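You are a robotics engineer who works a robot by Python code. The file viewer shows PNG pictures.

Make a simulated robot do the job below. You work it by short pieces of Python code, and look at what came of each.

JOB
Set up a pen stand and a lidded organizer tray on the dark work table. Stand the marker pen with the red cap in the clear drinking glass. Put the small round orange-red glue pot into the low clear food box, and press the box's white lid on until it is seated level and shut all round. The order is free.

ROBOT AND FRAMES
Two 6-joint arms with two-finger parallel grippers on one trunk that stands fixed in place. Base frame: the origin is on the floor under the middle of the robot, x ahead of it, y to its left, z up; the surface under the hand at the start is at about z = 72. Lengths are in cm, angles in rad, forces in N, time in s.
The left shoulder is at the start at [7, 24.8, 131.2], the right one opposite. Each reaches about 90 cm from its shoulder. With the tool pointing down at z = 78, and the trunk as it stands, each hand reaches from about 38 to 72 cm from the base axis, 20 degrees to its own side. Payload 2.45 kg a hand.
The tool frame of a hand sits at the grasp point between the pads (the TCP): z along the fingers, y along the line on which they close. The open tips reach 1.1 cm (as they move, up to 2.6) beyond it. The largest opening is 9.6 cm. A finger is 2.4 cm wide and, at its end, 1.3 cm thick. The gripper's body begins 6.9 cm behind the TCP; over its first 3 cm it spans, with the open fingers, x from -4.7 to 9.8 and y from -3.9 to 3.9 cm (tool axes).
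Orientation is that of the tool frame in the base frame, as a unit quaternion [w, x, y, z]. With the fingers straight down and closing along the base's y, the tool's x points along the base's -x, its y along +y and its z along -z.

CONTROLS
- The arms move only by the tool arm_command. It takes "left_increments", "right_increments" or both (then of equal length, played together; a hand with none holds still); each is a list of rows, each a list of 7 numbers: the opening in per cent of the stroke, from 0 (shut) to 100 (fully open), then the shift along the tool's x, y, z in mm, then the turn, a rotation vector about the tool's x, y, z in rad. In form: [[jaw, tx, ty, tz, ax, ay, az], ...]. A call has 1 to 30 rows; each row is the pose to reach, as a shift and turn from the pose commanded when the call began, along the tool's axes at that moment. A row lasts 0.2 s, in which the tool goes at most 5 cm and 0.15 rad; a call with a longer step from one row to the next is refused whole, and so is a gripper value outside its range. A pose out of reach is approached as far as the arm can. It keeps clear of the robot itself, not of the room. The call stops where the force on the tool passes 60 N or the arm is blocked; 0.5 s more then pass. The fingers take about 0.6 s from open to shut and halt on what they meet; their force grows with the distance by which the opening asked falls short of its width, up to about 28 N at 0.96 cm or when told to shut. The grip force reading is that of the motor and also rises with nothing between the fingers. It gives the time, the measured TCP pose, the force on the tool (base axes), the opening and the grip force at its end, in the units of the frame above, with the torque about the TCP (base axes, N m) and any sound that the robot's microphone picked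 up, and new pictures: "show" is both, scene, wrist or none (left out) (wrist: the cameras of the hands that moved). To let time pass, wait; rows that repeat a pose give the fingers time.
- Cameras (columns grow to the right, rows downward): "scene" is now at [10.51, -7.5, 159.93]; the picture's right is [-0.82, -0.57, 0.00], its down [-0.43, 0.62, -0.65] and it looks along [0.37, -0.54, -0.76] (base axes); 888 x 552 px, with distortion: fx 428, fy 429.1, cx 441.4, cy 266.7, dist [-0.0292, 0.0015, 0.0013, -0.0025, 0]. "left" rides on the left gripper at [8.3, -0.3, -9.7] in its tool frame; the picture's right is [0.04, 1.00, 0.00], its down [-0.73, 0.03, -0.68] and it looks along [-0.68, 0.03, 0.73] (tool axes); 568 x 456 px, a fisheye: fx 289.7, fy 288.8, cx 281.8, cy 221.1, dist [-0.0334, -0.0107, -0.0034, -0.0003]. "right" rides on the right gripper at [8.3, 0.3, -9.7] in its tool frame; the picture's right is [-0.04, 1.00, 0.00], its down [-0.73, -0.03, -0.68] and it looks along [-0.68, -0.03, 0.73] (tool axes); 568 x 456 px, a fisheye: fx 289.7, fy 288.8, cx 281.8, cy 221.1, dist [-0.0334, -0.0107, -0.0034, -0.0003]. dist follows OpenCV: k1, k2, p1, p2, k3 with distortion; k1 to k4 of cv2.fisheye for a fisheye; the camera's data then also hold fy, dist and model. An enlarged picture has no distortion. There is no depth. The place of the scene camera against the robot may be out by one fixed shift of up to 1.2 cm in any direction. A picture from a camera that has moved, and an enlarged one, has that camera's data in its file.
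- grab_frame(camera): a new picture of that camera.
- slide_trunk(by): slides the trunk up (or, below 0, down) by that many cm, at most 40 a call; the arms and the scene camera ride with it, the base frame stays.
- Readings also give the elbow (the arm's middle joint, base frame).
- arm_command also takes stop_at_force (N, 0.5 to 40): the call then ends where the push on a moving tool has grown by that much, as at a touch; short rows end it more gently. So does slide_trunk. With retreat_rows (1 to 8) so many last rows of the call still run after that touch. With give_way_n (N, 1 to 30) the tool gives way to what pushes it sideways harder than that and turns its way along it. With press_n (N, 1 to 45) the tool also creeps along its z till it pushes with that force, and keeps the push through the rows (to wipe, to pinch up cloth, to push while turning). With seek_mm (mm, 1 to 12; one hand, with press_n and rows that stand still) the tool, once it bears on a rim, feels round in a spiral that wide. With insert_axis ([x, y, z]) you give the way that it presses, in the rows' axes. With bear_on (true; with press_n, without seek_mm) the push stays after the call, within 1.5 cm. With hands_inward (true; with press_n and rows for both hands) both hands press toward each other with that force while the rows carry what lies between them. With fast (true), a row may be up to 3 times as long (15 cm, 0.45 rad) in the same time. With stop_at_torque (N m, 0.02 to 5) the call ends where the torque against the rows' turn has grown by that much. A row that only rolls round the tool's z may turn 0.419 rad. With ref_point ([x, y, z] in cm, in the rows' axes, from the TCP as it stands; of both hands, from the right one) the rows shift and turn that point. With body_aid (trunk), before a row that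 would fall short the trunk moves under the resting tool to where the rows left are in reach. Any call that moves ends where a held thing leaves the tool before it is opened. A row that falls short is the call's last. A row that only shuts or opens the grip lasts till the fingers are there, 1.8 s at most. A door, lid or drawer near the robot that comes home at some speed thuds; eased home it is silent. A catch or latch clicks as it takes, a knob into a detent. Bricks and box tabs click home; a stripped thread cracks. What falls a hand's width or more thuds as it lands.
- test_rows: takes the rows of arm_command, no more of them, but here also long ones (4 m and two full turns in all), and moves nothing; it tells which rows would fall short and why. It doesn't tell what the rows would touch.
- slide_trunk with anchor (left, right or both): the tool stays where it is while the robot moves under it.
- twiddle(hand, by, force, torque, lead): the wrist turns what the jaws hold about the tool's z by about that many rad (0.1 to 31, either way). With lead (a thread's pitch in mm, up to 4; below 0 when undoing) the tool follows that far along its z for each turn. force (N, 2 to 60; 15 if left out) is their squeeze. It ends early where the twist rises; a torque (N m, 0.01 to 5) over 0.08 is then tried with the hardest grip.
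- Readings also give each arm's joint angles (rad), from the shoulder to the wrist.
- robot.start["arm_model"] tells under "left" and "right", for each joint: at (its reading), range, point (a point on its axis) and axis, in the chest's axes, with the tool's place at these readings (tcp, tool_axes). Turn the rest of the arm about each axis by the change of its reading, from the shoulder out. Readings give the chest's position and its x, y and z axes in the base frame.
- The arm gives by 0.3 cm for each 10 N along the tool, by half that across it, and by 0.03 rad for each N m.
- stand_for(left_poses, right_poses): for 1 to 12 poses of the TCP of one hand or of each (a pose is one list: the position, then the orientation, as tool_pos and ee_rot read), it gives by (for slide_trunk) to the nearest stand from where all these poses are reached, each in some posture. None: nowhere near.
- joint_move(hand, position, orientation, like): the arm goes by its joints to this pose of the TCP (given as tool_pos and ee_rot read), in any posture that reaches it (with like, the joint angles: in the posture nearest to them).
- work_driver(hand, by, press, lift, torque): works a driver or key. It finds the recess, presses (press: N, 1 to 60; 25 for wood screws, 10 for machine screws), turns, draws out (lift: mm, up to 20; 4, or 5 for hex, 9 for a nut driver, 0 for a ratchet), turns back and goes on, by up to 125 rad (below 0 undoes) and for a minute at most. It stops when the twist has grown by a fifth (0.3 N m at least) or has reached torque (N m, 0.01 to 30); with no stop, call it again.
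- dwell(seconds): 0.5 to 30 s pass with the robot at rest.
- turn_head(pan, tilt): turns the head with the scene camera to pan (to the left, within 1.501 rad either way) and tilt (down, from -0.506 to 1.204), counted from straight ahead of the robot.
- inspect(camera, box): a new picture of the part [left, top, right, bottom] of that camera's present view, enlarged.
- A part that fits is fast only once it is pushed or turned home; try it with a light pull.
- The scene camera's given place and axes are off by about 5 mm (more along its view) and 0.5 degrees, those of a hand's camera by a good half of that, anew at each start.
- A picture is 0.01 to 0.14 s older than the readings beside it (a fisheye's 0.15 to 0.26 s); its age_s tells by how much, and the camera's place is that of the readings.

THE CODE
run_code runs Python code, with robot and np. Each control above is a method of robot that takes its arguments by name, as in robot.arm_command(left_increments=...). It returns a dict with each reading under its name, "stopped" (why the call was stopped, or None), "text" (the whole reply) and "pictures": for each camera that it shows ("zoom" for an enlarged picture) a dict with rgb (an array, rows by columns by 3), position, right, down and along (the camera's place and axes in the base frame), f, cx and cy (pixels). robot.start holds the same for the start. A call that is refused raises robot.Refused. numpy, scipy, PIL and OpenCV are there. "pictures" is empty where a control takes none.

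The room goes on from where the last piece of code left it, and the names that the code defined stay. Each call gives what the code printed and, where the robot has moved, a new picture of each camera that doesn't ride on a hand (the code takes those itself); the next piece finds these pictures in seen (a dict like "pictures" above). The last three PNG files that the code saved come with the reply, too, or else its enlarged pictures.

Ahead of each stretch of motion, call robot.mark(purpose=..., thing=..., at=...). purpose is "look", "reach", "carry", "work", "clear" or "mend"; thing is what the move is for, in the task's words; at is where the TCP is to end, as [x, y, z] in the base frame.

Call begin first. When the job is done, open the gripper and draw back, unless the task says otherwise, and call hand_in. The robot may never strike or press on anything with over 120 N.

Request:
begin()

```text
The code runs in /workdir/runs/start0.
time: 0.0
left_tool_pos: [44.78, 24.61, 98.7]
left_ee_rot: [-0.001, 0.0, 1.0, 0.0]
left_force: [-0.2, 0.4, 0.2]
left_wrist_torque: [-0.03, 0.01, 0.0]
left_finger_gap: 9.62
left_grasp_force: 0.1
left_joint angles: [2.185, 0.002, 0.0, 2.128, -0.003, -0.054, 0.003]
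left_elbow: [39.31, 25.16, 150.16]
right_tool_pos: [35.36, -47.31, 98.66]
right_ee_rot: [-0.001, -0.001, 1.0, 0.001]
right_force: [-0.1, -0.4, 0.3]
right_wrist_torque: [-0.01, -0.01, 0.03]
right_finger_gap: 9.6
right_grasp_force: 0.1
right_joint angles: [2.712, 1.52, 0.0, 2.182, 1.353, 1.192, -2.478]
right_elbow: [10.55, -62.42, 131.71]
trunk travel left (down, up): [-79.7, 4.3]
chest position: [0.38, -0.19, 131.23]
chest axes: [[1.0, 0.0, -0.003], [0.0, 1.0, 0.0016], [0.003, -0.0016, 1.0]]
head pan, tilt: [-0.965, 0.855]
at 0 s; pictures: scene
```

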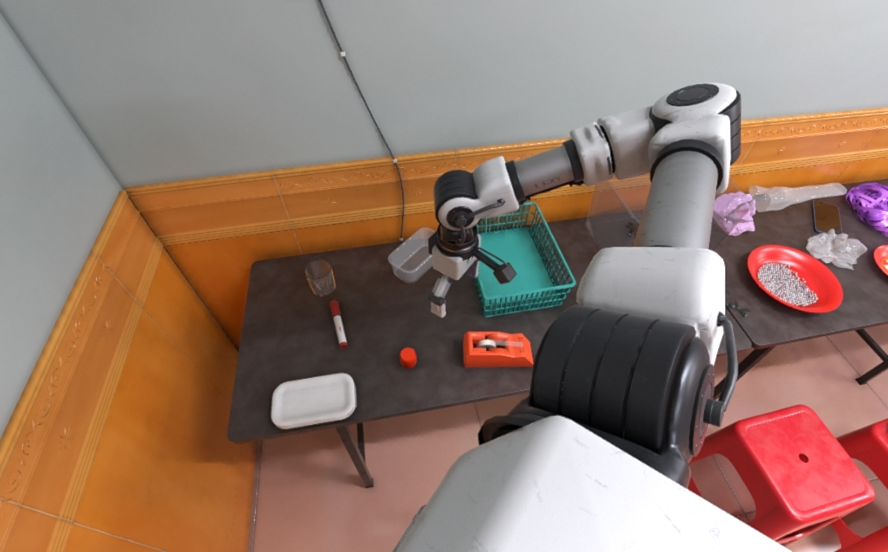

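```python
import numpy as np, cv2
from PIL import Image
s=robot.start
print({k:(v if k!='pictures' else None) for k,v in s.items()})
for k,p in s['pictures'].items(): print(k,{a:b for a,b in p.items() if a!='rgb'})
def sv(p,n): Image.fromarray(np.asarray(p['rgb']).astype(np.uint8)).save(n)
z1=robot.inspect(camera='scene',box=[260,240,420,360])['pictures']['zoom'];sv(z1,'z1.png')
z2=robot.inspect(camera='scene',box=[260,330,440,450])['pictures']['zoom'];sv(z2,'z2.png')
z3=robot.inspect(camera='scene',box=[370,210,490,300])['pictures']['zoom'];sv(z3,'z3.png')
print({a:b for a,b in z1.items() if a!='rgb'},z1['rgb'].shape)
```

```text
{'stopped': None, 'text': 'time: 0.0\nleft_tool_pos: [44.78, 24.61, 98.7]\nleft_ee_rot: [-0.001, 0.0, 1.0, 0.0]\nleft_force: [-0.2, 0.4, 0.2]\nleft_wrist_torque: [-0.03, 0.01, 0.0]\nleft_finger_gap: 9.62\nleft_grasp_force: 0.1\nleft_joint angles: [2.185, 0.002, 0.0, 2.128, -0.003, -0.054, 0.003]\nleft_elbow: [39.31, 25.16, 150.16]\nright_tool_pos: [35.36, -47.31, 98.66]\nright_ee_rot: [-0.001, -0.001, 1.0, 0.001]\nright_force: [-0.1, -0.4, 0.3]\nright_wrist_torque: [-0.01, -0.01, 0.03]\nright_finger_gap: 9.6\nright_grasp_force: 0.1\nright_joint angles: [2.712, 1.52, 0.0, 2.182, 1.353, 1.192, -2.478]\nright_elbow: [10.55, -62.42, 131.71]\ntrunk travel left (down, up): [-79.7, 4.3]\nchest position: [0.38, -0.19, 131.23]\nchest axes: [[1.0, 0.0, -0.003], [0.0, 1.0, 0.0016], [0.003, -0.0016, 1.0]]\nhead pan, tilt: [-0.965, 0.855]', 'time': 0.0, 'left_tool_pos': [44.78, 24.61, 98.7], 'left_ee_rot': [-0.001, 0.0, 1.0, 0.0], 'left_force': [-0.2, 0.4, 0.2], 'left_wrist_torque': [-0.03, 0.01, 0.0], 'left_finger_gap': 9.62, 'left_grasp_force': 0.1, 'left_joint angles': [2.185, 0.002, 0.0, 2.128, -0.003, -0.054, 0.003], 'left_elbow': [39.31, 25.16, 150.16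], 'right_tool_pos': [35.36, -47.31, 98.66], 'right_ee_rot': [-0.001, -0.001, 1.0, 0.001], 'right_force': [-0.1, -0.4, 0.3], 'right_wrist_torque': [-0.01, -0.01, 0.03], 'right_finger_gap': 9.6, 'right_grasp_force': 0.1, 'right_joint angles': [2.712, 1.52, 0.0, 2.182, 1.353, 1.192, -2.478], 'right_elbow': [10.55, -62.42, 131.71], 'trunk travel left (down, up)': [-79.7, 4.3], 'chest position': [0.38, -0.19, 131.23], 'chest axes': [[1.0, 0.0, -0.003], [0.0, 1.0, 0.0016], [0.003, -0.0016, 1.0]], 'head pan, tilt': [-0.965, 0.855], 'pictures': None, 'arm_model': {'left': {'at': [2.18463, 0.00157, 0.0, 2.12791, -0.00401, -0.0548, 0.00297], 'range': [[-1.15192, 2.96706], [-0.40143, 2.56563], [0.0, 0.0], [0.03491, 2.51327], [-2.86234, 2.86234], [-2.00713, 2.00713], [-3.00197, 3.00197]], 'point': [[6.61, 17.8, 0.02], [6.61, 25.03, 0.01], [15.8, 25.05, 6.53], [39.05, 25.12, 19.22], [42.74, 25.1, 9.46], [44.0, 25.05, -11.66], [44.03, 25.03, -17.16]], 'axis': [[0.0, -1.0, 0.0016], [-0.5785, 0.0013, 0.8157], [0.0, 0.0, 0.0], [-0.0013, 1.0, -0.0025], [-0.0597, 0.0024, 0.9982], [-0.0028, -1.0, 0.0022], [-0.0049, 0.0022, 1.0]], 'slides': [False, False, False, False, False, False, False], 'tcp': [44.11, 25.0, -32.32], 'tool_axes': [[-1.0, -0.0001, -0.0049], [-0.0001, 1.0, -0.0022], [0.0049, -0.0022, -1.0]]}, 'right': {'at': [2.71154, 1.52018, 0.0, 2.18201, 1.35193, 1.19293, -2.47872], 'range': [[-1.15192, 2.96706], [-0.40143, 2.56563], [0.0, 0.0], [0.03491, 2.51327], [-2.86234, 2.86234], [-2.00713, 2.00713], [-3.00197, 3.00197]], 'point': [[6.61, -17.39, 0.07], [6.61, -24.62, 0.08], [6.84, -35.88, 0.62], [10.22, -62.15, 0.59], [19.19, -58.98, -3.68], [34.71, -46.87, -11.43], [34.73, -46.87, -16.93]], 'axis': [[0.0, -1.0, 0.0016], [0.9102, -0.0006, -0.4142], [0.0, 0.0, 0.0], [0.4137, 0.052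, 0.9089], [0.7334, 0.5725, -0.3665], [-0.6164, 0.7874, -0.0033], [0.0042, -0.001, -1.0]], 'slides': [False, False, False, False, False, False, False], 'tcp': [34.8, -46.89, -32.09], 'tool_axes': [[-1.0, -0.0013, -0.0042], [-0.0013, 1.0, -0.001], [0.0042, -0.001, -1.0]]}}}
scene {'position': array([ 10.51,  -7.5 , 159.93]), 'right': array([-0.8221, -0.5694,  0.0016]), 'down': array([-0.4314,  0.6211, -0.6543]), 'along': array([ 0.3716, -0.5386, -0.7562]), 'f': 428.0, 'cx': 441.4, 'cy': 266.7, 'fy': 429.1, 'dist': array([-0.0292,  0.0015,  0.0013, -0.0025,  0.    ]), 'model': 'radial', 'age_s': 0.032}
right {'position': array([ 27.17, -46.9 , 108.63]), 'right': array([0.0383, 0.9992, 0.0018]), 'down': array([ 0.735 , -0.0293,  0.6774]), 'along': array([ 0.6771, -0.0245, -0.7355]), 'f': 289.7, 'cx': 281.8, 'cy': 221.1, 'fy': 288.8, 'dist': array([-0.0334, -0.0107, -0.0034, -0.0003]), 'model': 'fisheye', 'age_s': 0.246}
left {'position': array([ 36.49,  24.36, 108.33]), 'right': array([-0.0405,  0.9992,  0.002 ]), 'down': array([0.7331, 0.0283, 0.6795]), 'along': array([ 0.6789,  0.0289, -0.7336]), 'f': 289.7, 'cx': 281.8, 'cy': 221.1, 'fy': 288.8, 'dist': array([-0.0334, -0.0107, -0.0034, -0.0003]), 'model': 'fisheye', 'age_s': 0.243}
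{'position': array([ 10.51,  -7.5 , 159.93]), 'right': array([-0.8221, -0.5694,  0.0016]), 'down': array([-0.4314,  0.6211, -0.6543]), 'along': array([ 0.3716, -0.5386, -0.7562]), 'f': 1956.5, 'cx': 908.3, 'cy': 122.6, 'age_s': 0.032} (549, 888, 3)
at 0 s; pictures: z1.png, z2.png, z3.png
```

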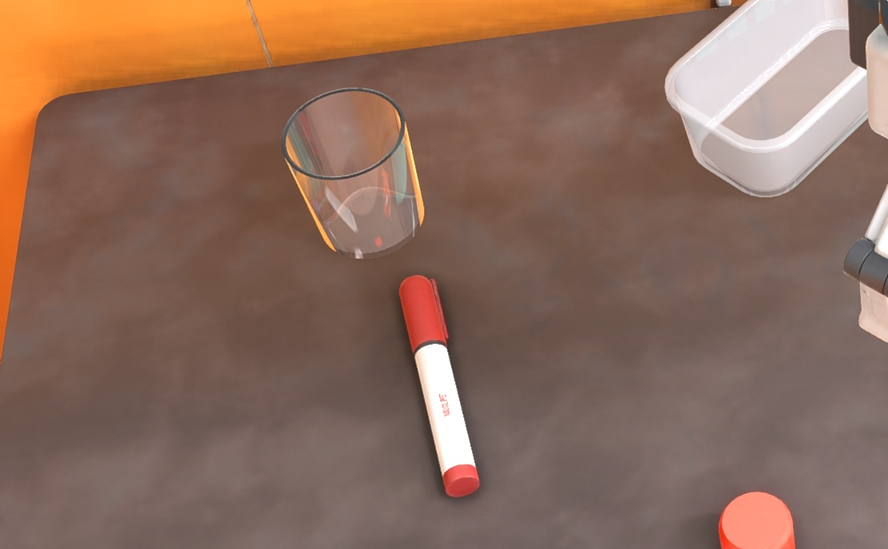

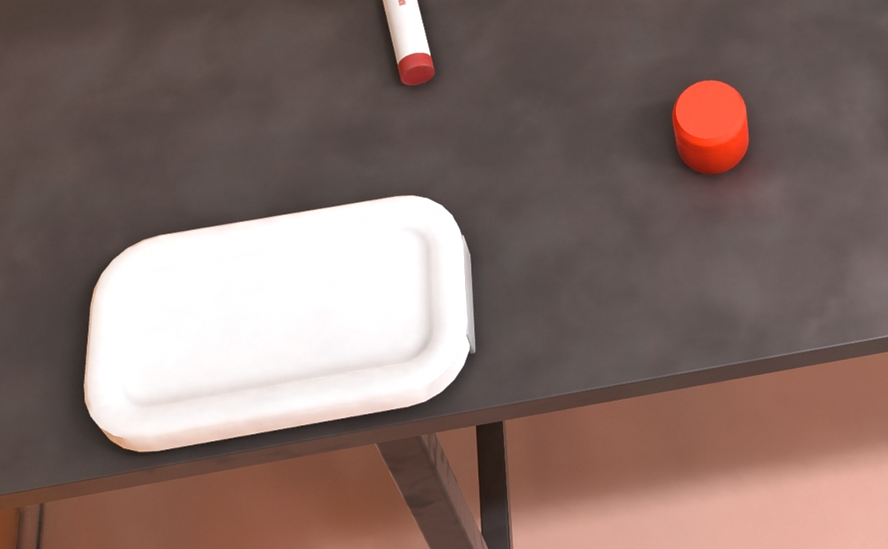

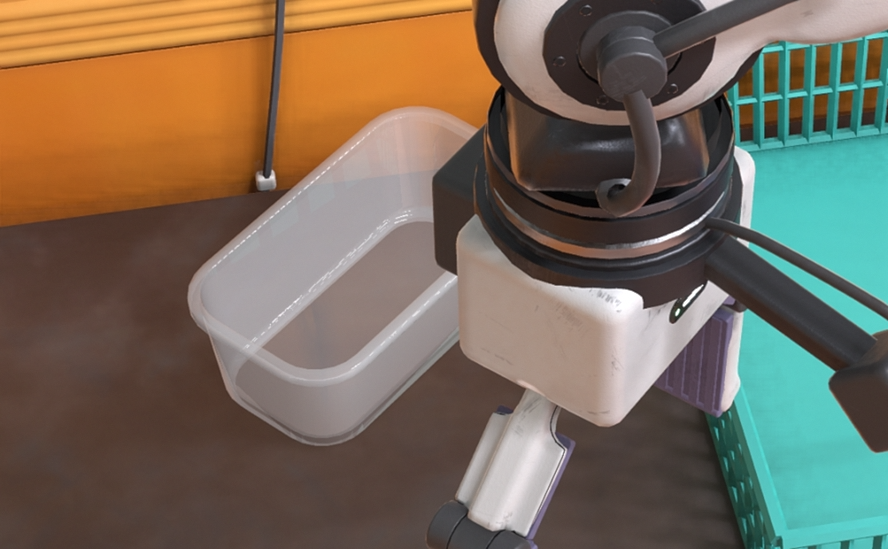

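```python
def ray(p,u,v):
    if p.get('model')=='fisheye':
        K=np.array([[p['f'],0,p['cx']],[0,p['fy'],p['cy']],[0,0,1.]])
        x,y=cv2.fisheye.undistortPoints(np.array([[[u,v]]],float),K,np.array(p['dist'],float).reshape(4,1))[0,0]
    elif p.get('model')=='radial':
        K=np.array([[p['f'],0,p['cx']],[0,p['fy'],p['cy']],[0,0,1.]])
        x,y=cv2.undistortPoints(np.array([[[u,v]]],float),K,np.array(p['dist'],float))[0,0]
    else:
        x=(u-p['cx'])/p['f'];y=(v-p['cy'])/p.get('fy',p['f'])
    d=x*np.array(p['right'])+y*np.array(p['down'])+np.array(p['along'])
    return np.array(p['position'],float),d/np.linalg.norm(d)
def onz(p,u,v,z):
    o,d=ray(p,u,v);return o+d*(z-o[2])/d[2]
def proj(p,P):
    P=np.atleast_2d(P)-np.array(p['position'])
    C=np.stack([P@np.array(p['right']),P@np.array(p['down']),P@np.array(p['along'])],1)
    if p.get('model')=='fisheye':
        K=np.array([[p['f'],0,p['cx']],[0,p['fy'],p['cy']],[0,0,1.]])
        return cv2.fisheye.projectPoints(C.reshape(-1,1,3),np.zeros(3),np.zeros(3),K,np.array(p['dist'],float).reshape(4,1))[0].reshape(-1,2)
    if p.get('model')=='radial':
        K=np.array([[p['f'],0,p['cx']],[0,p['fy'],p['cy']],[0,0,1.]])
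        return cv2.projectPoints(C.reshape(-1,1,3),np.zeros(3),np.zeros(3),K,np.array(p['dist'],float))[0].reshape(-1,2)
    return np.stack([p['cx']+p['f']*C[:,0]/C[:,2],p['cy']+p.get('fy',p['f'])*C[:,1]/C[:,2]],1)
def tri(obs):
    A=np.zeros((3,3));b=np.zeros(3)
    rs=[ray(*o) for o in obs]
    for o,d in rs:
        M=np.eye(3)-np.outer(d,d);A+=M;b+=M@o
    P=np.linalg.solve(A,b)
    return P,[np.linalg.norm(np.cross(P-o,d)) for o,d in rs]
np.set_printoptions(precision=2,suppress=True)
S0=s['pictures']['scene']
print('glass base',onz(z1,373,222,72),'rim z82',onz(z1,344,133,82))
print('pen',onz(z1,417,282,73),onz(z1,462,487,73))
print('pot',onz(z2,710,110,76),onz(z2,712,145,72))
for uv in [(100,250),(450,188),(468,395),(88,460)]: print('lid',onz(z2,*uv,73.5))
for uv in [(188,300),(410,107),(320,385)]: print('box',onz(z3,*uv,78))
for uv in [(255,262),(228,440),(520,393),(400,243)]: print('table',onz(S0,*uv,72))
R0=robot.grab_frame(camera='right')['pictures']['right'];sv(R0,'r0.png')
L0=robot.grab_frame(camera='left')['pictures']['left'];sv(L0,'l0.png')
```

```text
glass base [ 74.48 -46.6   72.  ] rim z82 [ 72.68 -45.54  82.  ]
pen [ 68.78 -44.53  73.  ] [ 57.89 -36.5   73.  ]
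pot [ 43.28 -42.17  76.  ] [ 43.55 -42.32  72.  ]
lid [ 63.43 -20.82  73.5 ]
lid [ 52.01 -32.65  73.5 ]
lid [ 44.39 -25.55  73.5 ]
lid [ 56.17 -13.84  73.5 ]
box [ 63.47 -60.16  78.  ]
box [ 62.68 -74.91  78.  ]
box [ 56.06 -59.62  78.  ]
table [ 96.77 -42.35  72.  ]
table [62.82 -7.52 72.  ]
table [ 19.07 -50.15  72.  ]
table [ 68.49 -70.72  72.  ]
at 0 s; pictures: r0.png, l0.png
```

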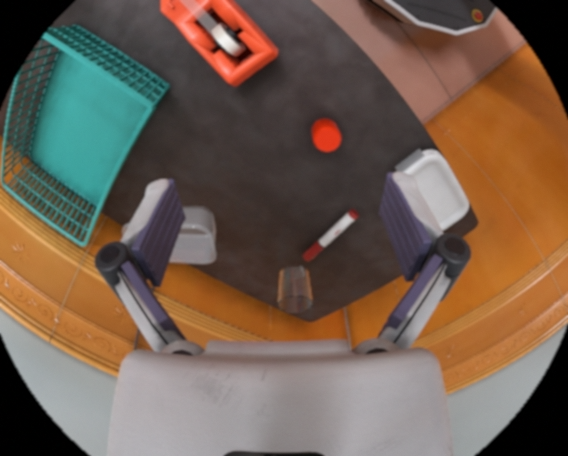

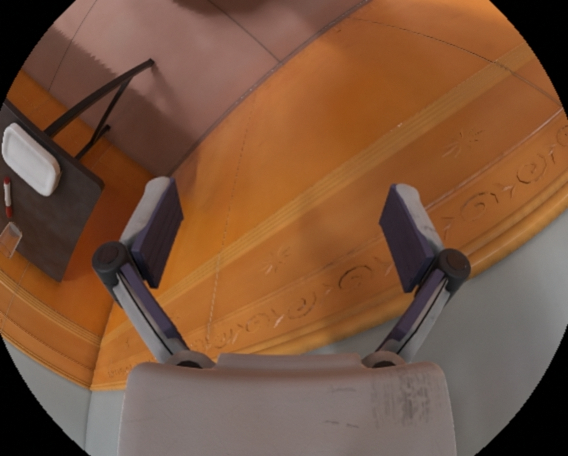

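```python
r1=robot.inspect(camera='right',box=[255,195,385,325])['pictures']['zoom'];sv(r1,'r1.png')
r2=robot.inspect(camera='right',box=[290,100,365,170])['pictures']['zoom'];sv(r2,'r2.png')
r3=robot.inspect(camera='right',box=[370,130,500,260])['pictures']['zoom'];sv(r3,'r3.png')
for r in (r1,r2,r3): print({a:b for a,b in r.items() if a!='rgb'},r['rgb'].shape)
```

```text
{'position': array([ 27.17, -46.9 , 108.63]), 'right': array([0.04, 1.  , 0.  ]), 'down': array([ 0.73, -0.03,  0.68]), 'along': array([ 0.68, -0.02, -0.74]), 'f': 1150.0, 'cx': 113.0, 'cy': 109.5, 'age_s': 0.246} (568, 568, 3)
{'position': array([ 27.17, -46.9 , 108.63]), 'right': array([0.04, 1.  , 0.  ]), 'down': array([ 0.73, -0.03,  0.68]), 'along': array([ 0.68, -0.02, -0.74]), 'f': 1959.3, 'cx': -56.0, 'cy': 914.6, 'age_s': 0.246} (568, 568, 3)
{'position': array([ 27.17, -46.9 , 108.63]), 'right': array([0.04, 1.  , 0.  ]), 'down': array([ 0.73, -0.03,  0.68]), 'along': array([ 0.68, -0.02, -0.74]), 'f': 791.8, 'cx': -250.8, 'cy': 385.4, 'age_s': 0.246} (568, 568, 3)
at 0 s; pictures: r1.png, r2.png, r3.png
```

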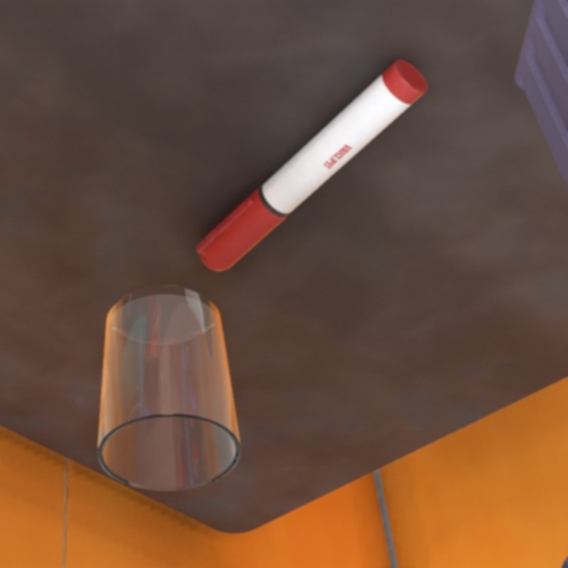

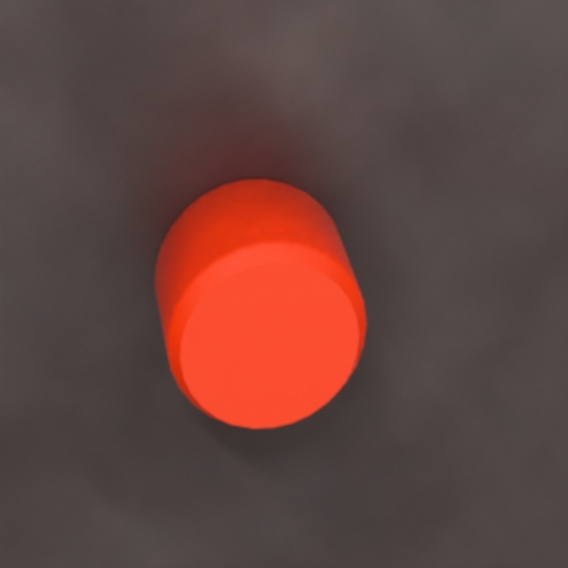

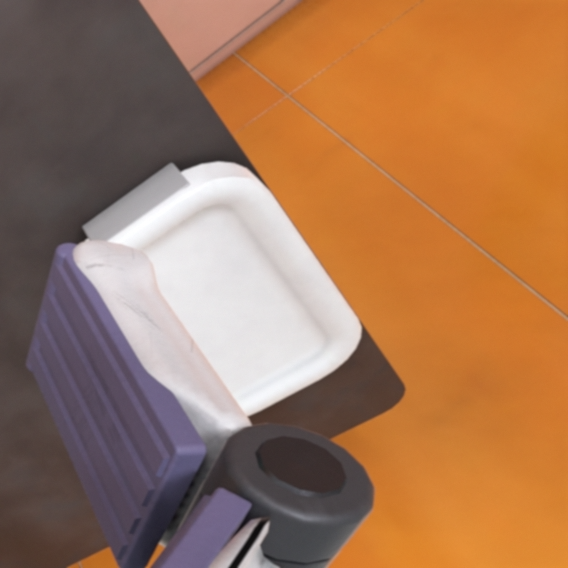

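```python
r4=robot.inspect(camera='right',box=[150,190,240,280])['pictures']['zoom'];sv(r4,'r4.png')
l1=robot.inspect(camera='left',box=[0,110,90,210])['pictures']['zoom'];sv(l1,'l1.png')
z4=robot.inspect(camera='scene',box=[264,364,368,436])['pictures']['zoom'];sv(z4,'z4.png')
for r in (r4,l1,z4): print({a:b for a,b in r.items() if a!='rgb'},r['rgb'].shape)
```

```text
{'position': array([ 27.17, -46.9 , 108.63]), 'right': array([0.04, 1.  , 0.  ]), 'down': array([ 0.73, -0.03,  0.68]), 'along': array([ 0.68, -0.02, -0.74]), 'f': 1592.0, 'cx': 799.7, 'cy': 197.7, 'age_s': 0.246} (568, 568, 3)
{'position': array([ 36.49,  24.36, 108.33]), 'right': array([-0.04,  1.  ,  0.  ]), 'down': array([0.73, 0.03, 0.68]), 'along': array([ 0.68,  0.03, -0.73]), 'f': 270.7, 'cx': 580.4, 'cy': 580.4, 'age_s': 0.243} (568, 568, 3)
{'position': array([ 10.51,  -7.5 , 159.93]), 'right': array([-0.82, -0.57,  0.  ]), 'down': array([-0.43,  0.62, -0.65]), 'along': array([ 0.37, -0.54, -0.76]), 'f': 3234.9, 'cx': 1394.6, 'cy': -734.0, 'age_s': 0.032} (549, 888, 3)
at 0 s; pictures: r4.png, l1.png, z4.png
```

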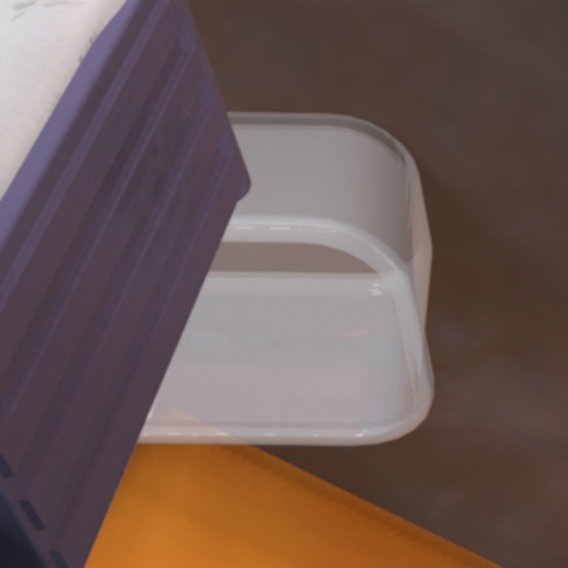

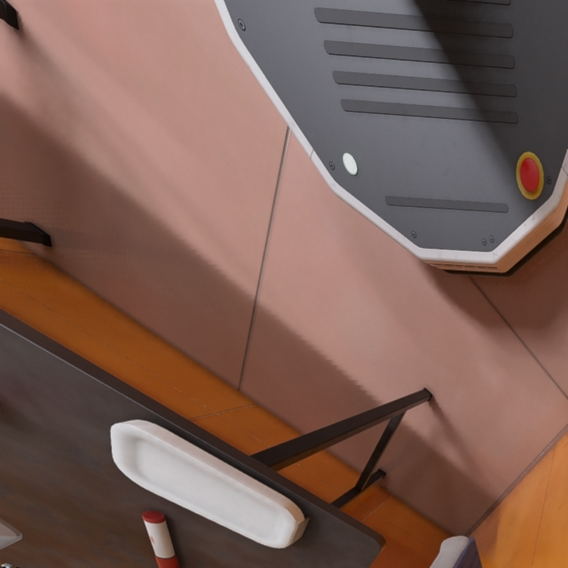

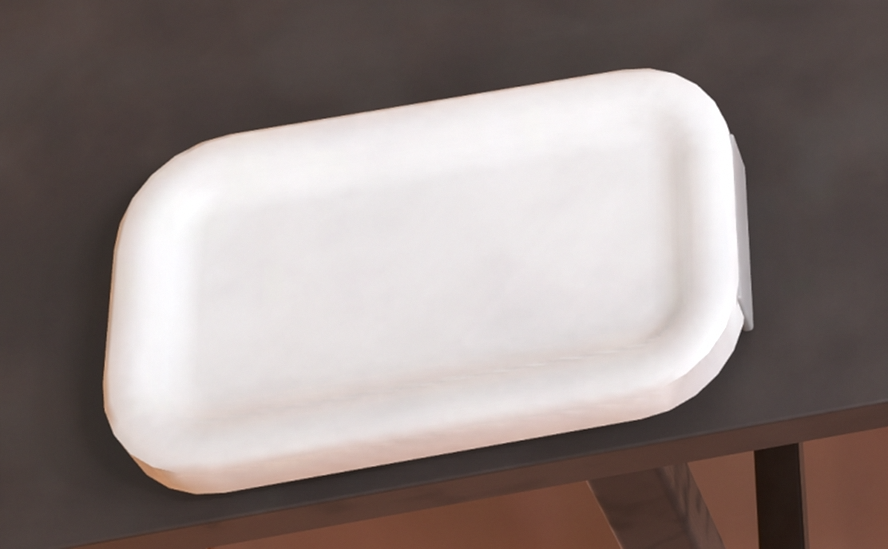

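```python
print('pen butt',tri([(z1,462,486),(r1,411,74)]), tri([(z2,418,75),(r1,411,74)]), tri([(l1,154,515),(r1,411,74)]))
print('pen ring',tri([(z1,431,345),(r1,272,203)]))
print('pen tip',tri([(z1,415,282),(r1,209,260)]))
print('pot top',tri([(z2,710,110),(r2,270,345)]))
print('glass rim',tri([(z1,344,133),(r1,169,452)]))
print('glass base',tri([(z1,375,222),(r1,163,314)]))
print('tab c1',tri([(z4,752,330),(r3,173,163)]))
print('tab c2',tri([(z4,744,167),(r3,83,228)]))
print('tab c1 top',tri([(z4,739,298),(r3,189,184)]))
print('table corner',tri([(S0,231,440),(r3,405,391)]),tri([(l1,384,542),(r3,405,391)]))
print('table far corner',tri([(z1,48,102),(r1,236,532)]))
```

```text
pen butt (array([ 57.34, -36.17,  74.21]), [np.float64(0.06485496795169762), np.float64(0.06485496795169234)]) (array([ 57.29, -36.17,  74.23]), [np.float64(0.09014119709606498), np.float64(0.0901411970960731)]) (array([ 58.37, -35.89,  73.28]), [np.float64(0.10382977359816693), np.float64(0.10382977359812999)])
pen ring (array([ 64.26, -41.32,  74.6 ]), [np.float64(0.03284389107691796), np.float64(0.032843891076920345)])
pen tip (array([ 67.98, -43.93,  74.51]), [np.float64(0.1248779862390641), np.float64(0.12487798623907138)])
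pot top (array([ 42.99, -41.79,  77.01]), [np.float64(0.10404370395058836), np.float64(0.10404370395056764)])
glass rim (array([ 73.49, -46.06,  81.05]), [np.float64(0.05815526686440178), np.float64(0.05815526686442529)])
glass base (array([ 73.39, -46.08,  73.46]), [np.float64(0.064326828237179), np.float64(0.0643268282372008)])
tab c1 (array([ 45.64, -27.21,  73.5 ]), [np.float64(0.1652273028423369), np.float64(0.16522730284235376)])
tab c2 (array([ 49.04, -30.66,  73.56]), [np.float64(0.1735793632289449), np.float64(0.1735793632289453)])
tab c1 top (array([ 45.72, -27.23,  75.46]), [np.float64(0.14224725941438776), np.float64(0.1422472594143874)])
table corner (array([61.74, -7.9 , 73.19]), [np.float64(0.10621817648676328), np.float64(0.1062181764867662)]) (array([63.11, -6.42, 71.83]), [np.float64(0.07109215032571845), np.float64(0.07109215032574898)])
table far corner (array([ 95.72, -41.63,  73.45]), [np.float64(0.15438199243863818), np.float64(0.15438199243863462)])
at 0 s; pictures: none, as the robot has not moved
```

```python
def rect(p,c,z,half=12,ppc=30,ang=0,name=None):
    n=int(2*half*ppc)
    a=(np.arange(n)+.5)/ppc-half
    U,V=np.meshgrid(a,a)
    ex=np.array([np.cos(ang),np.sin(ang)]);ey=np.array([-np.sin(ang),np.cos(ang)])
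    XY=np.array(c[:2])+U[...,None]*ex-V[...,None]*ey
    P=np.concatenate([XY.reshape(-1,2),np.full((n*n,1),z)],1)
    uv=proj(p,P).reshape(n,n,2).astype(np.float32)
    im=cv2.remap(np.asarray(p['rgb']).astype(np.uint8),uv[...,0],uv[...,1],cv2.INTER_CUBIC)
    ov=im.copy()
    for k in range(-int(half),int(half)+1):
        q=int((k+half)*ppc);col=(0,255,0) if k%5==0 else (0,160,255)
        cv2.line(ov,(q,0),(q,n),col,1);cv2.line(ov,(0,q),(n,q),col,1)
    out=cv2.addWeighted(ov,.35,im,.65,0)
    if name: Image.fromarray(out).save(name)
    return im
rect(z4,[54,-23.3],74.8,ang=np.radians(45),name='a.png');
rect(r3,[54.5,-23],73.8,ang=np.radians(45),name='b.png');
rect(l1,[54.5,-23],73.8,ang=np.radians(45),name='c.png');
```

```text
at 0 s; pictures: a.png, b.png, c.png
```

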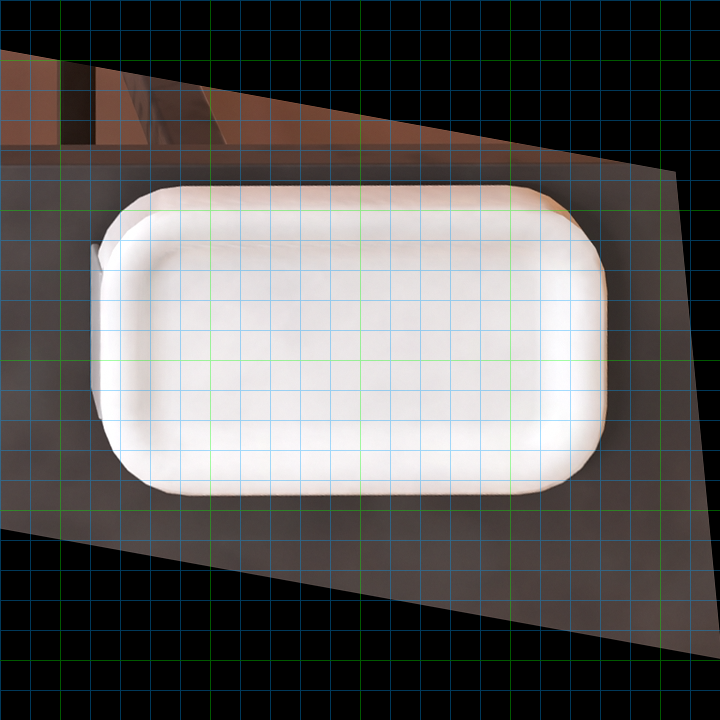

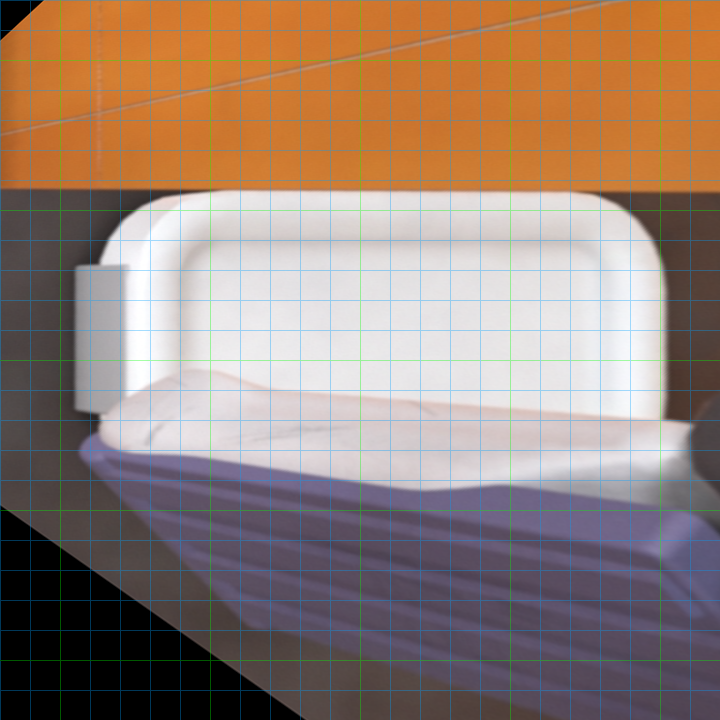

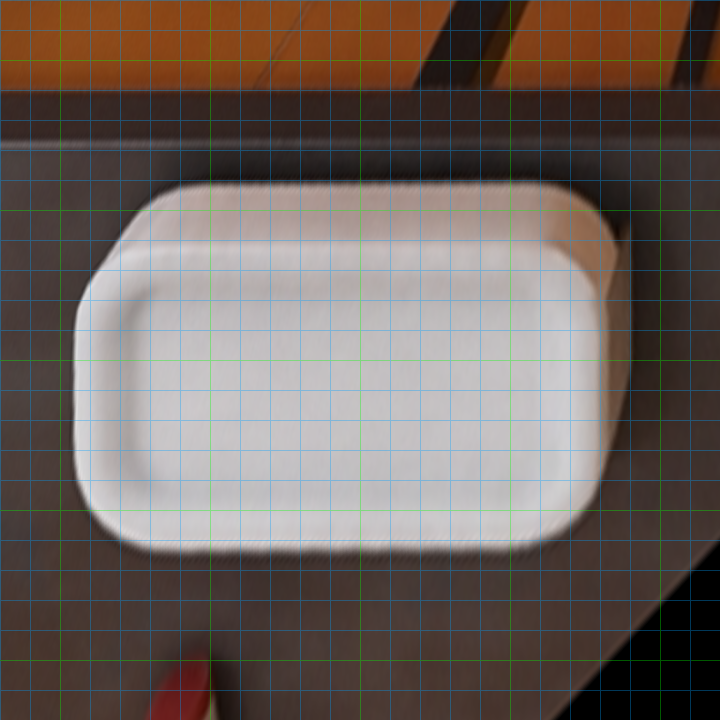

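```python
l2=robot.inspect(camera='left',box=[20,150,70,200])['pictures']['zoom'];sv(l2,'l2.png')
r5=robot.inspect(camera='right',box=[390,140,445,195])['pictures']['zoom'];sv(r5,'r5.png')
r6=robot.inspect(camera='right',box=[425,180,485,240])['pictures']['zoom'];sv(r6,'r6.png')
for r in (l2,r5,r6): print({a:b for a,b in r.items() if a in('f','cx','cy')},r['rgb'].shape)
```

```text
{'f': 1110.6, 'cx': 1601.6, 'cy': 553.6} (568, 568, 3)
{'f': 2100.3, 'cx': -830.3, 'cy': 732.7} (568, 568, 3)
{'f': 1698.2, 'cx': -925.9, 'cy': 366.0} (568, 568, 3)
at 0 s; pictures: l2.png, r5.png, r6.png
```

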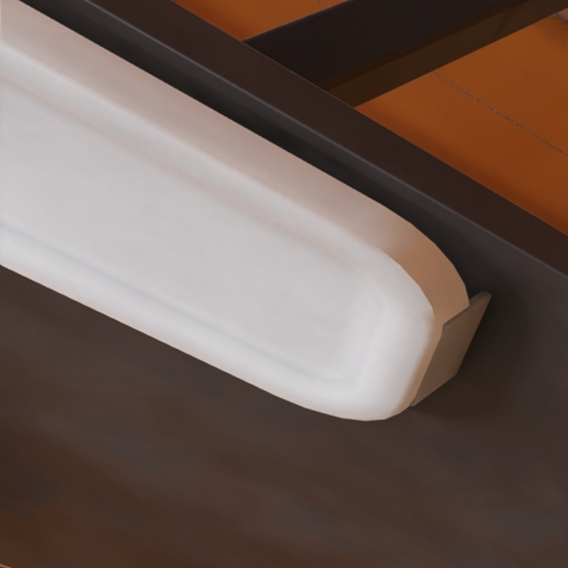

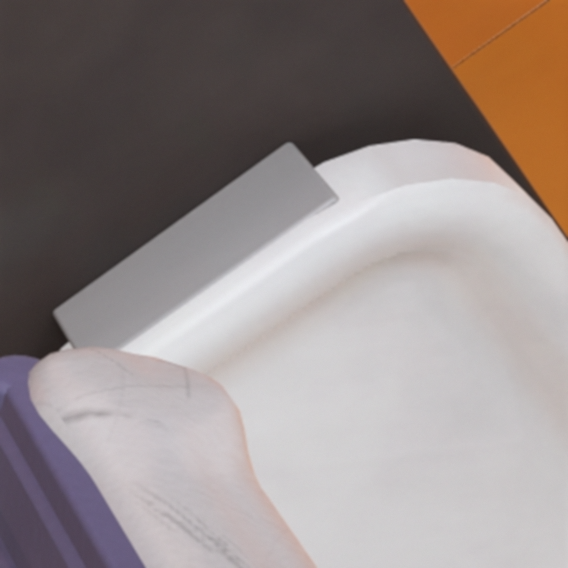

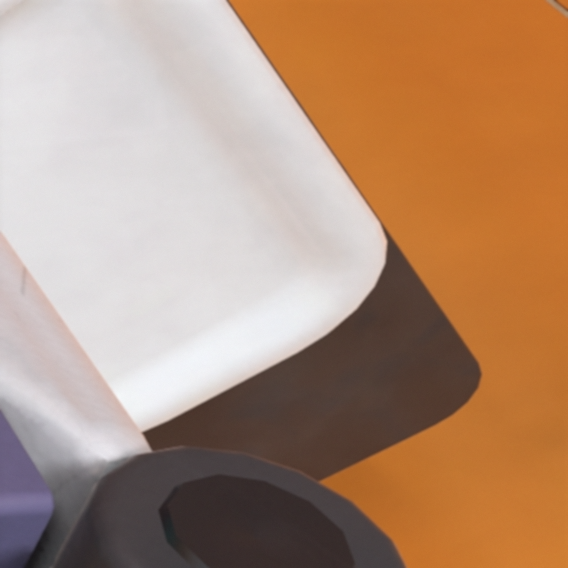

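```python
z5=robot.inspect(camera='scene',box=[450,270,590,380])['pictures']['zoom'];sv(z5,'z5.png')
r7=robot.inspect(camera='right',box=[140,10,290,120])['pictures']['zoom'];sv(r7,'r7.png')
l3=robot.inspect(camera='left',box=[0,170,40,262])['pictures']['zoom'];sv(l3,'l3.png')
```

```text
at 0 s; pictures: z5.png, r7.png, l3.png
```

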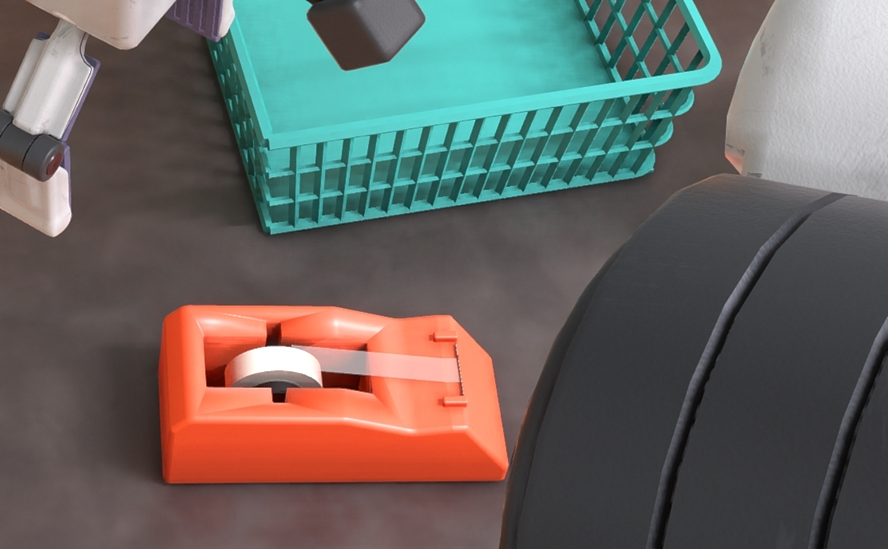

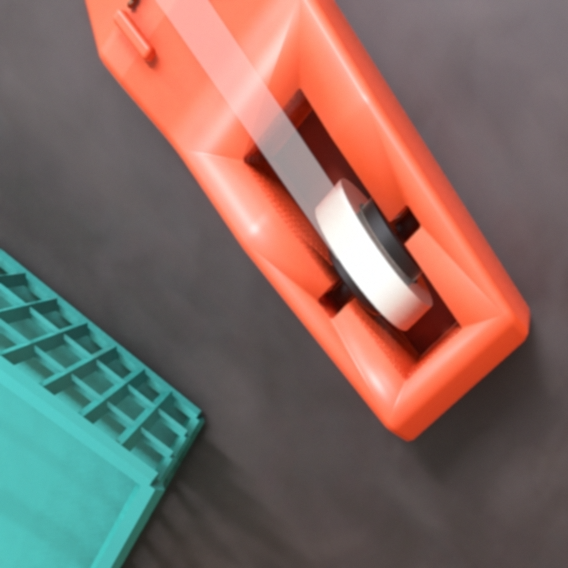

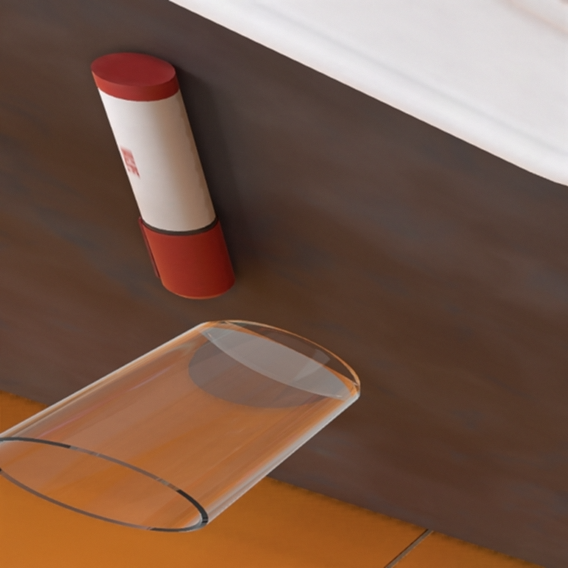

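```python
z6=robot.inspect(camera='scene',box=[215,400,400,520])['pictures']['zoom'];sv(z6,'z6.png')
z7=robot.inspect(camera='scene',box=[410,250,530,325])['pictures']['zoom'];sv(z7,'z7.png')
r8=robot.inspect(camera='right',box=[370,160,480,290])['pictures']['zoom'];sv(r8,'r8.png')
```

```text
at 0 s; pictures: z6.png, z7.png, r8.png
```

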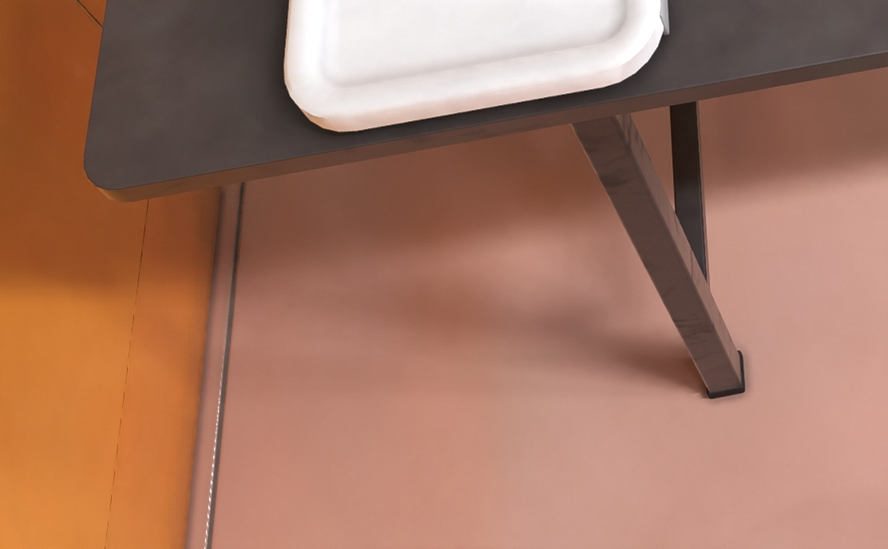

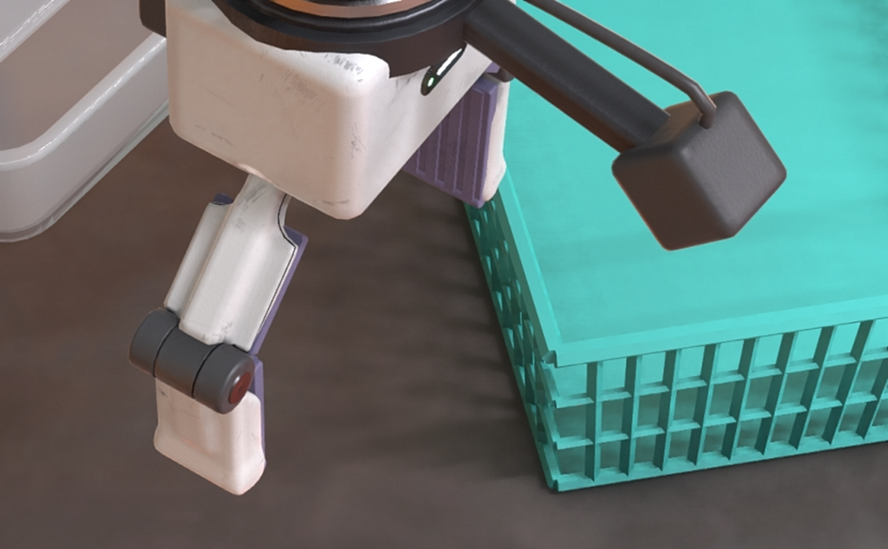

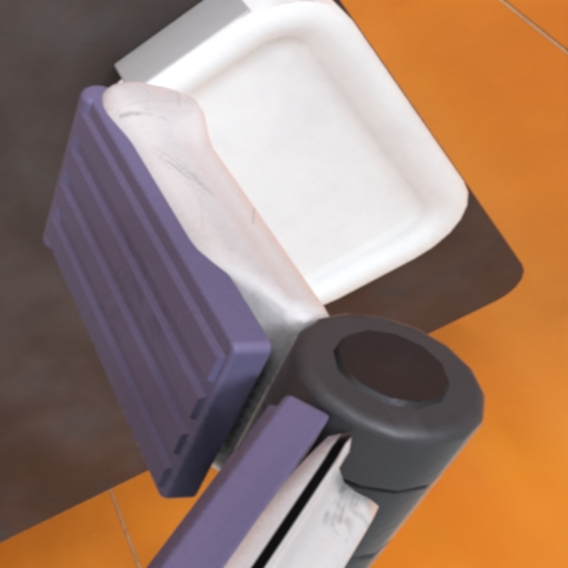

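```python
from scipy.spatial.transform import Rotation as Rot
from scipy.optimize import least_squares
def adj(p,x):
    # x: shift (camera axes, cm), rotation (camera axes)
    B=np.stack([p['right'],p['down'],p['along']],1).astype(float)
    q=dict(p);B2=B@Rot.from_rotvec(x[3:]).as_matrix()
    q['position']=np.array(p['position'])+B@x[:3];q['right'],q['down'],q['along']=B2.T
    return q
pts={
'butt':[('s',z1,462,486),('s',z2,418,75),('r',r1,411,74),('l',l3,133,69)],
'pot':[('s',z2,710,110),('r',r2,270,345)],
'grim':[('s',z1,344,133),('r',r1,169,452),('l',l3,98,484)],
'tab1':[('s',z4,752,330),('r',r5,290,142)],
'tab2':[('s',z4,744,167),('r',r5,52,314)],
'tab1t':[('s',z4,739,298),('r',r5,339,199)],
'bask':[('s',z7,557,491),('r',r7,203,411)],
'baskt':[('s',z7,561,343),('r',r7,138,484)],
'tcorner':[('s',z6,92,183),('r',r6,481,374),('l',l1,384,542)],
'tape':[('s',z5,436,338),('r',r7,149,55)],
'foot':[('s',z6,709,398),('l',l1,429,389)],
}
names=list(pts)
X0=np.array([tri([(p,u,v) for c,p,u,v in pts[n]])[0] for n in names])
ci={'s':0,'r':1,'l':2}
def res(x):
    C=x[:18].reshape(3,6);X=x[18:].reshape(-1,3);r=[]
    for n,P in zip(names,X):
        for c,p,u,v in pts[n]:
            o,d=ray(adj(p,C[ci[c]]),u,v);w=(P-o)/np.linalg.norm(P-o)
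            r+=list((w-d)/(0.001 if n not in('foot','tcorner') else 0.003))
    r+=list(C[0,:3]/0.7)+list(C[0,3:]/0.007)+list(C[1:,:3].ravel()/0.25)+list(C[1:,3:].ravel()/0.005)
    o,d=ray(adj(z7,C[0]),478,205);P=np.array([35.36-1.2,-47.31-4.8,98.66-1.1]);r+=list(np.cross(P-o,d)/0.2)
    return np.array(r)
sol=least_squares(res,np.r_[np.zeros(18),X0.ravel()])
C=sol.x[:18].reshape(3,6);print(C[:,:3],np.degrees(C[:,3:]),sol.cost)
cov=np.linalg.inv(sol.jac.T@sol.jac);sd=np.sqrt(np.diag(cov))[18:].reshape(-1,3)
for n,P,e in zip(names,sol.x[18:].reshape(-1,3),sd): print(n,P,e)
```

```text
[[-0.23  0.37 -0.56]
 [ 0.18 -0.1   0.03]
 [-0.05 -0.19  0.04]] [[-0.11 -0.14  0.32]
 [ 0.21  0.19 -0.09]
 [-0.05 -0.04  0.32]] 6.869756056991982
butt [ 57.9  -35.6   73.26] [0.28 0.23 0.35]
pot [ 43.45 -41.34  75.82] [0.23 0.22 0.38]
grim [ 74.32 -45.69  80.24] [0.39 0.27 0.35]
tab1 [ 46.04 -26.48  72.49] [0.25 0.23 0.38]
tab2 [ 49.54 -29.99  72.5 ] [0.27 0.23 0.39]
tab1t [ 46.04 -26.46  74.65] [0.25 0.22 0.37]
bask [ 35.2  -61.39  72.74] [0.29 0.48 0.9 ]
baskt [ 35.48 -60.94  81.23] [0.37 0.64 1.06]
tcorner [62.69 -6.33 71.81] [0.34 0.28 0.41]
tape [ 24.91 -57.95  77.28] [0.19 0.33 0.54]
foot [ 52.11 -22.47   4.31] [0.64 0.8  2.25]
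at 0 s; pictures: none, as the robot has not moved
```

```python
CS,CR,CL=C
A=lambda p:adj(p,CS)
AR=lambda p:adj(p,CR)
rect(A(z3),[60,-66],78.5,ang=0,name='a.png');
rect(AR(r4),[60,-66],78.5,ang=0,name='b.png');
rect(A(z3),[60,-66],72.3,ang=0,name='c.png');
print('pot edge',onz(AR(r2),169,345,75.5),onz(AR(r2),367,325,75.5))
print('basket rim',[onz(A(S0),u,v,80.8) for u,v in [(485,299),(576,285),(535,201),(476,262)]])
print('basket rim R',[onz(AR(R0),u,v,80.8) for u,v in [(155,106),(86,246),(44,36),(1,183)]])
AM=s['arm_model']
chest=np.array(s['chest position']);chestR=np.array(s['chest axes']).T
def fk(q,hand='right',ch=None,allp=False):
    m=AM[hand];R=np.eye(3);t=np.zeros(3);ps=[]
    for i in range(7):
        a=np.array(m['axis'][i]);p=np.array(m['point'][i]);ps.append(R@p+t)
        if np.linalg.norm(a)<.5: continue
        Ri=Rot.from_rotvec(a/np.linalg.norm(a)*(q[i]-m['at'][i])).as_matrix()
        t=t+R@(p-Ri@p);R=R@Ri
    c=chest if ch is None else ch
    P=c+chestR@(R@np.array(m['tcp'])+t);Rt=chestR@R@np.array(m['tool_axes']).T
    if allp: return P,Rt,[c+chestR@p for p in ps]
    return P,Rt
idx=[0,1,3,4,5,6]
def ik(P,R,q0,hand='right',ch=None):
    rg=np.array(AM[hand]['range'])[idx]
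    def f(x):
        q=np.zeros(7);q[idx]=x;p,r=fk(q,hand,ch)
        return np.r_[(p-P),20*Rot.from_matrix(r@R.T).as_rotvec()]
    so=least_squares(f,np.clip(np.array(q0)[idx],rg[:,0]+1e-3,rg[:,1]-1e-3),bounds=(rg[:,0],rg[:,1]))
    q=np.zeros(7);q[idx]=so.x;return q,np.linalg.norm(so.fun)
def Rtool(yaw,pitch=0,roll=0):
    # yaw (deg): outward direction; pitch: tool z tipped outward from straight down; roll about tool z
    return (Rot.from_euler('z',yaw,degrees=True)*Rot.from_euler('y',180-pitch,degrees=True)*Rot.from_euler('z',roll,degrees=True)).as_matrix()
q0=np.array(s['right_joint angles']);print(fk(q0))
for dz in (0,-10,-20):
    ch=chest+[0,0,dz];q=q0;print('dz',dz)
    for n,P,R in [('pot',[43.5,-41.4,75.5],Rtool(0)),('box',[60,-66,76],Rtool(0)),('pen',[66,-42,75],Rtool(-36)),('pen up',[66,-42,90],Rtool(-36,40)),('glass up',[72,-45,93],Rtool(-36,75)),('glass',[72,-45,84],Rtool(-36,75)),('lid',[54.5,-22.5,74],Rtool(45)),('lidbox',[60,-66,80],Rtool(90)),('lidbox',[60,-66,80],Rtool(-90))]:
        q,e=ik(np.array(P),R,q,ch=ch);print(n,q,round(e,2),fk(q,ch=ch,allp=True)[2][3])
```

```text
pot edge [ 43.55 -43.11  75.5 ] [ 43.3  -39.58  75.5 ]
basket rim [array([ 35.55, -60.58,  80.8 ]), array([ 19.83, -76.28,  80.8 ]), array([ 41.39, -98.07,  80.8 ]), array([ 43.18, -69.06,  80.8 ])]
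basket rim R [array([ 35.5 , -60.29,  80.8 ]), array([ 57.1 , -81.93,  80.8 ]), array([ 21.8 , -74.47,  80.8 ]), array([ 41.08, -98.5 ,  80.8 ])]
(array([ 35.1 , -47.  ,  98.98]), array([[-1., -0.,  0.],
       [-0.,  1.,  0.],
       [-0.,  0., -1.]]))
dz 0
pot [ 2.97  2.57  0.    1.77  0.59  1.37 -3.  ] 5.82 [  4.57 -45.28  99.68]
box [ 2.97  2.24  0.    1.48  0.73  0.82 -3.  ] 19.18 [  6.   -54.31 107.79]
pen [ 2.97  2.57  0.    1.7   0.58  0.86 -2.45] 22.6 [  4.57 -45.28  99.68]
pen up [ 2.97  2.57  0.    1.92  0.09  0.78 -2.28] 16.22 [  4.57 -45.28  99.68]
glass up [ 2.97  2.57  0.    1.83 -0.45  0.46 -2.01] 18.51 [  4.57 -45.28  99.68]
glass [ 2.97  2.57  0.    1.7  -0.3   0.36 -2.11] 20.01 [  4.57 -45.28  99.68]
lid [ 2.97  2.57  0.    2.02  0.8   1.37 -3.  ] 25.73 [  4.57 -45.28  99.68]
lidbox [ 1.13  0.59  0.    0.18  0.29 -0.92 -2.26] 3.55 [ 33.89 -45.71 115.08]
lidbox [ 1.13  0.59  0.    0.18  0.29 -0.92  0.88] 3.55 [ 33.89 -45.7  115.08]
dz -10
pot [ 2.97  2.41  0.    2.    0.71  1.52 -2.86] 5.63 [  5.19 -49.91  93.17]
box [ 2.97  2.03  0.    1.56  0.97  0.9  -3.  ] 16.85 [  7.13 -58.45 104.21]
pen [ 2.97  2.43  0.    1.86  0.65  0.94 -2.31] 21.85 [  5.11 -49.42  92.75]
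pen up [ 2.97  2.31  0.    2.08  0.23  0.87 -2.12] 16.92 [  5.64 -52.54  95.73]
glass up [ 2.97  2.42  0.    1.98 -0.4   0.57 -1.96] 18.56 [  5.13 -49.54  92.85]
glass [ 2.97  2.57  0.    1.85 -0.47  0.48 -2.  ] 18.44 [  4.57 -45.28  89.68]
lid [ 2.97  2.57  0.    2.18  0.76  1.41 -3.  ] 22.29 [  4.57 -45.28  89.68]
lidbox [ 1.3   0.63  0.    0.18  0.17 -1.14 -2.25] 0.89 [ 35.43 -46.91 110.09]
lidbox [ 1.3   0.63  0.    0.18  0.17 -1.14  0.89] 0.89 [ 35.44 -46.9  110.09]
dz -20
pot [ 2.97  2.06  0.    2.16  1.05  1.46 -2.63] 6.23 [  7.   -58.05  93.45]
box [ 2.97  1.8   0.    1.61  1.22  0.94 -3.  ] 15.11 [  8.59 -61.45 102.48]
pen [ 2.97  2.09  0.    1.96  0.96  0.93 -2.15] 21.72 [  6.8  -57.41  92.3 ]
pen up [ 2.97  1.66  0.    2.15  0.67  0.79 -1.76] 17.1 [  9.48 -62.25 107.5 ]
glass up [ 2.97  1.95  0.    2.09 -0.1   0.67 -1.74] 18.96 [  7.61 -59.69  96.94]
glass [ 2.97  2.39  0.    1.99 -0.38  0.58 -1.95] 18.61 [  5.27 -50.46  83.66]
lid [ 1.99 -0.06  0.    1.69  0.09 -0.29 -0.81] 0.0 [ 42.55 -22.45 123.56]
lidbox [ 1.67  0.67  0.    0.53 -0.07 -1.13 -2.21] 0.0 [ 36.53 -48.25 111.22]
lidbox [ 1.67  0.67  0.    0.53 -0.07 -1.13 -2.21] 62.83 [ 36.53 -48.25 111.22]
at 0 s; pictures: a.png, b.png, c.png
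```

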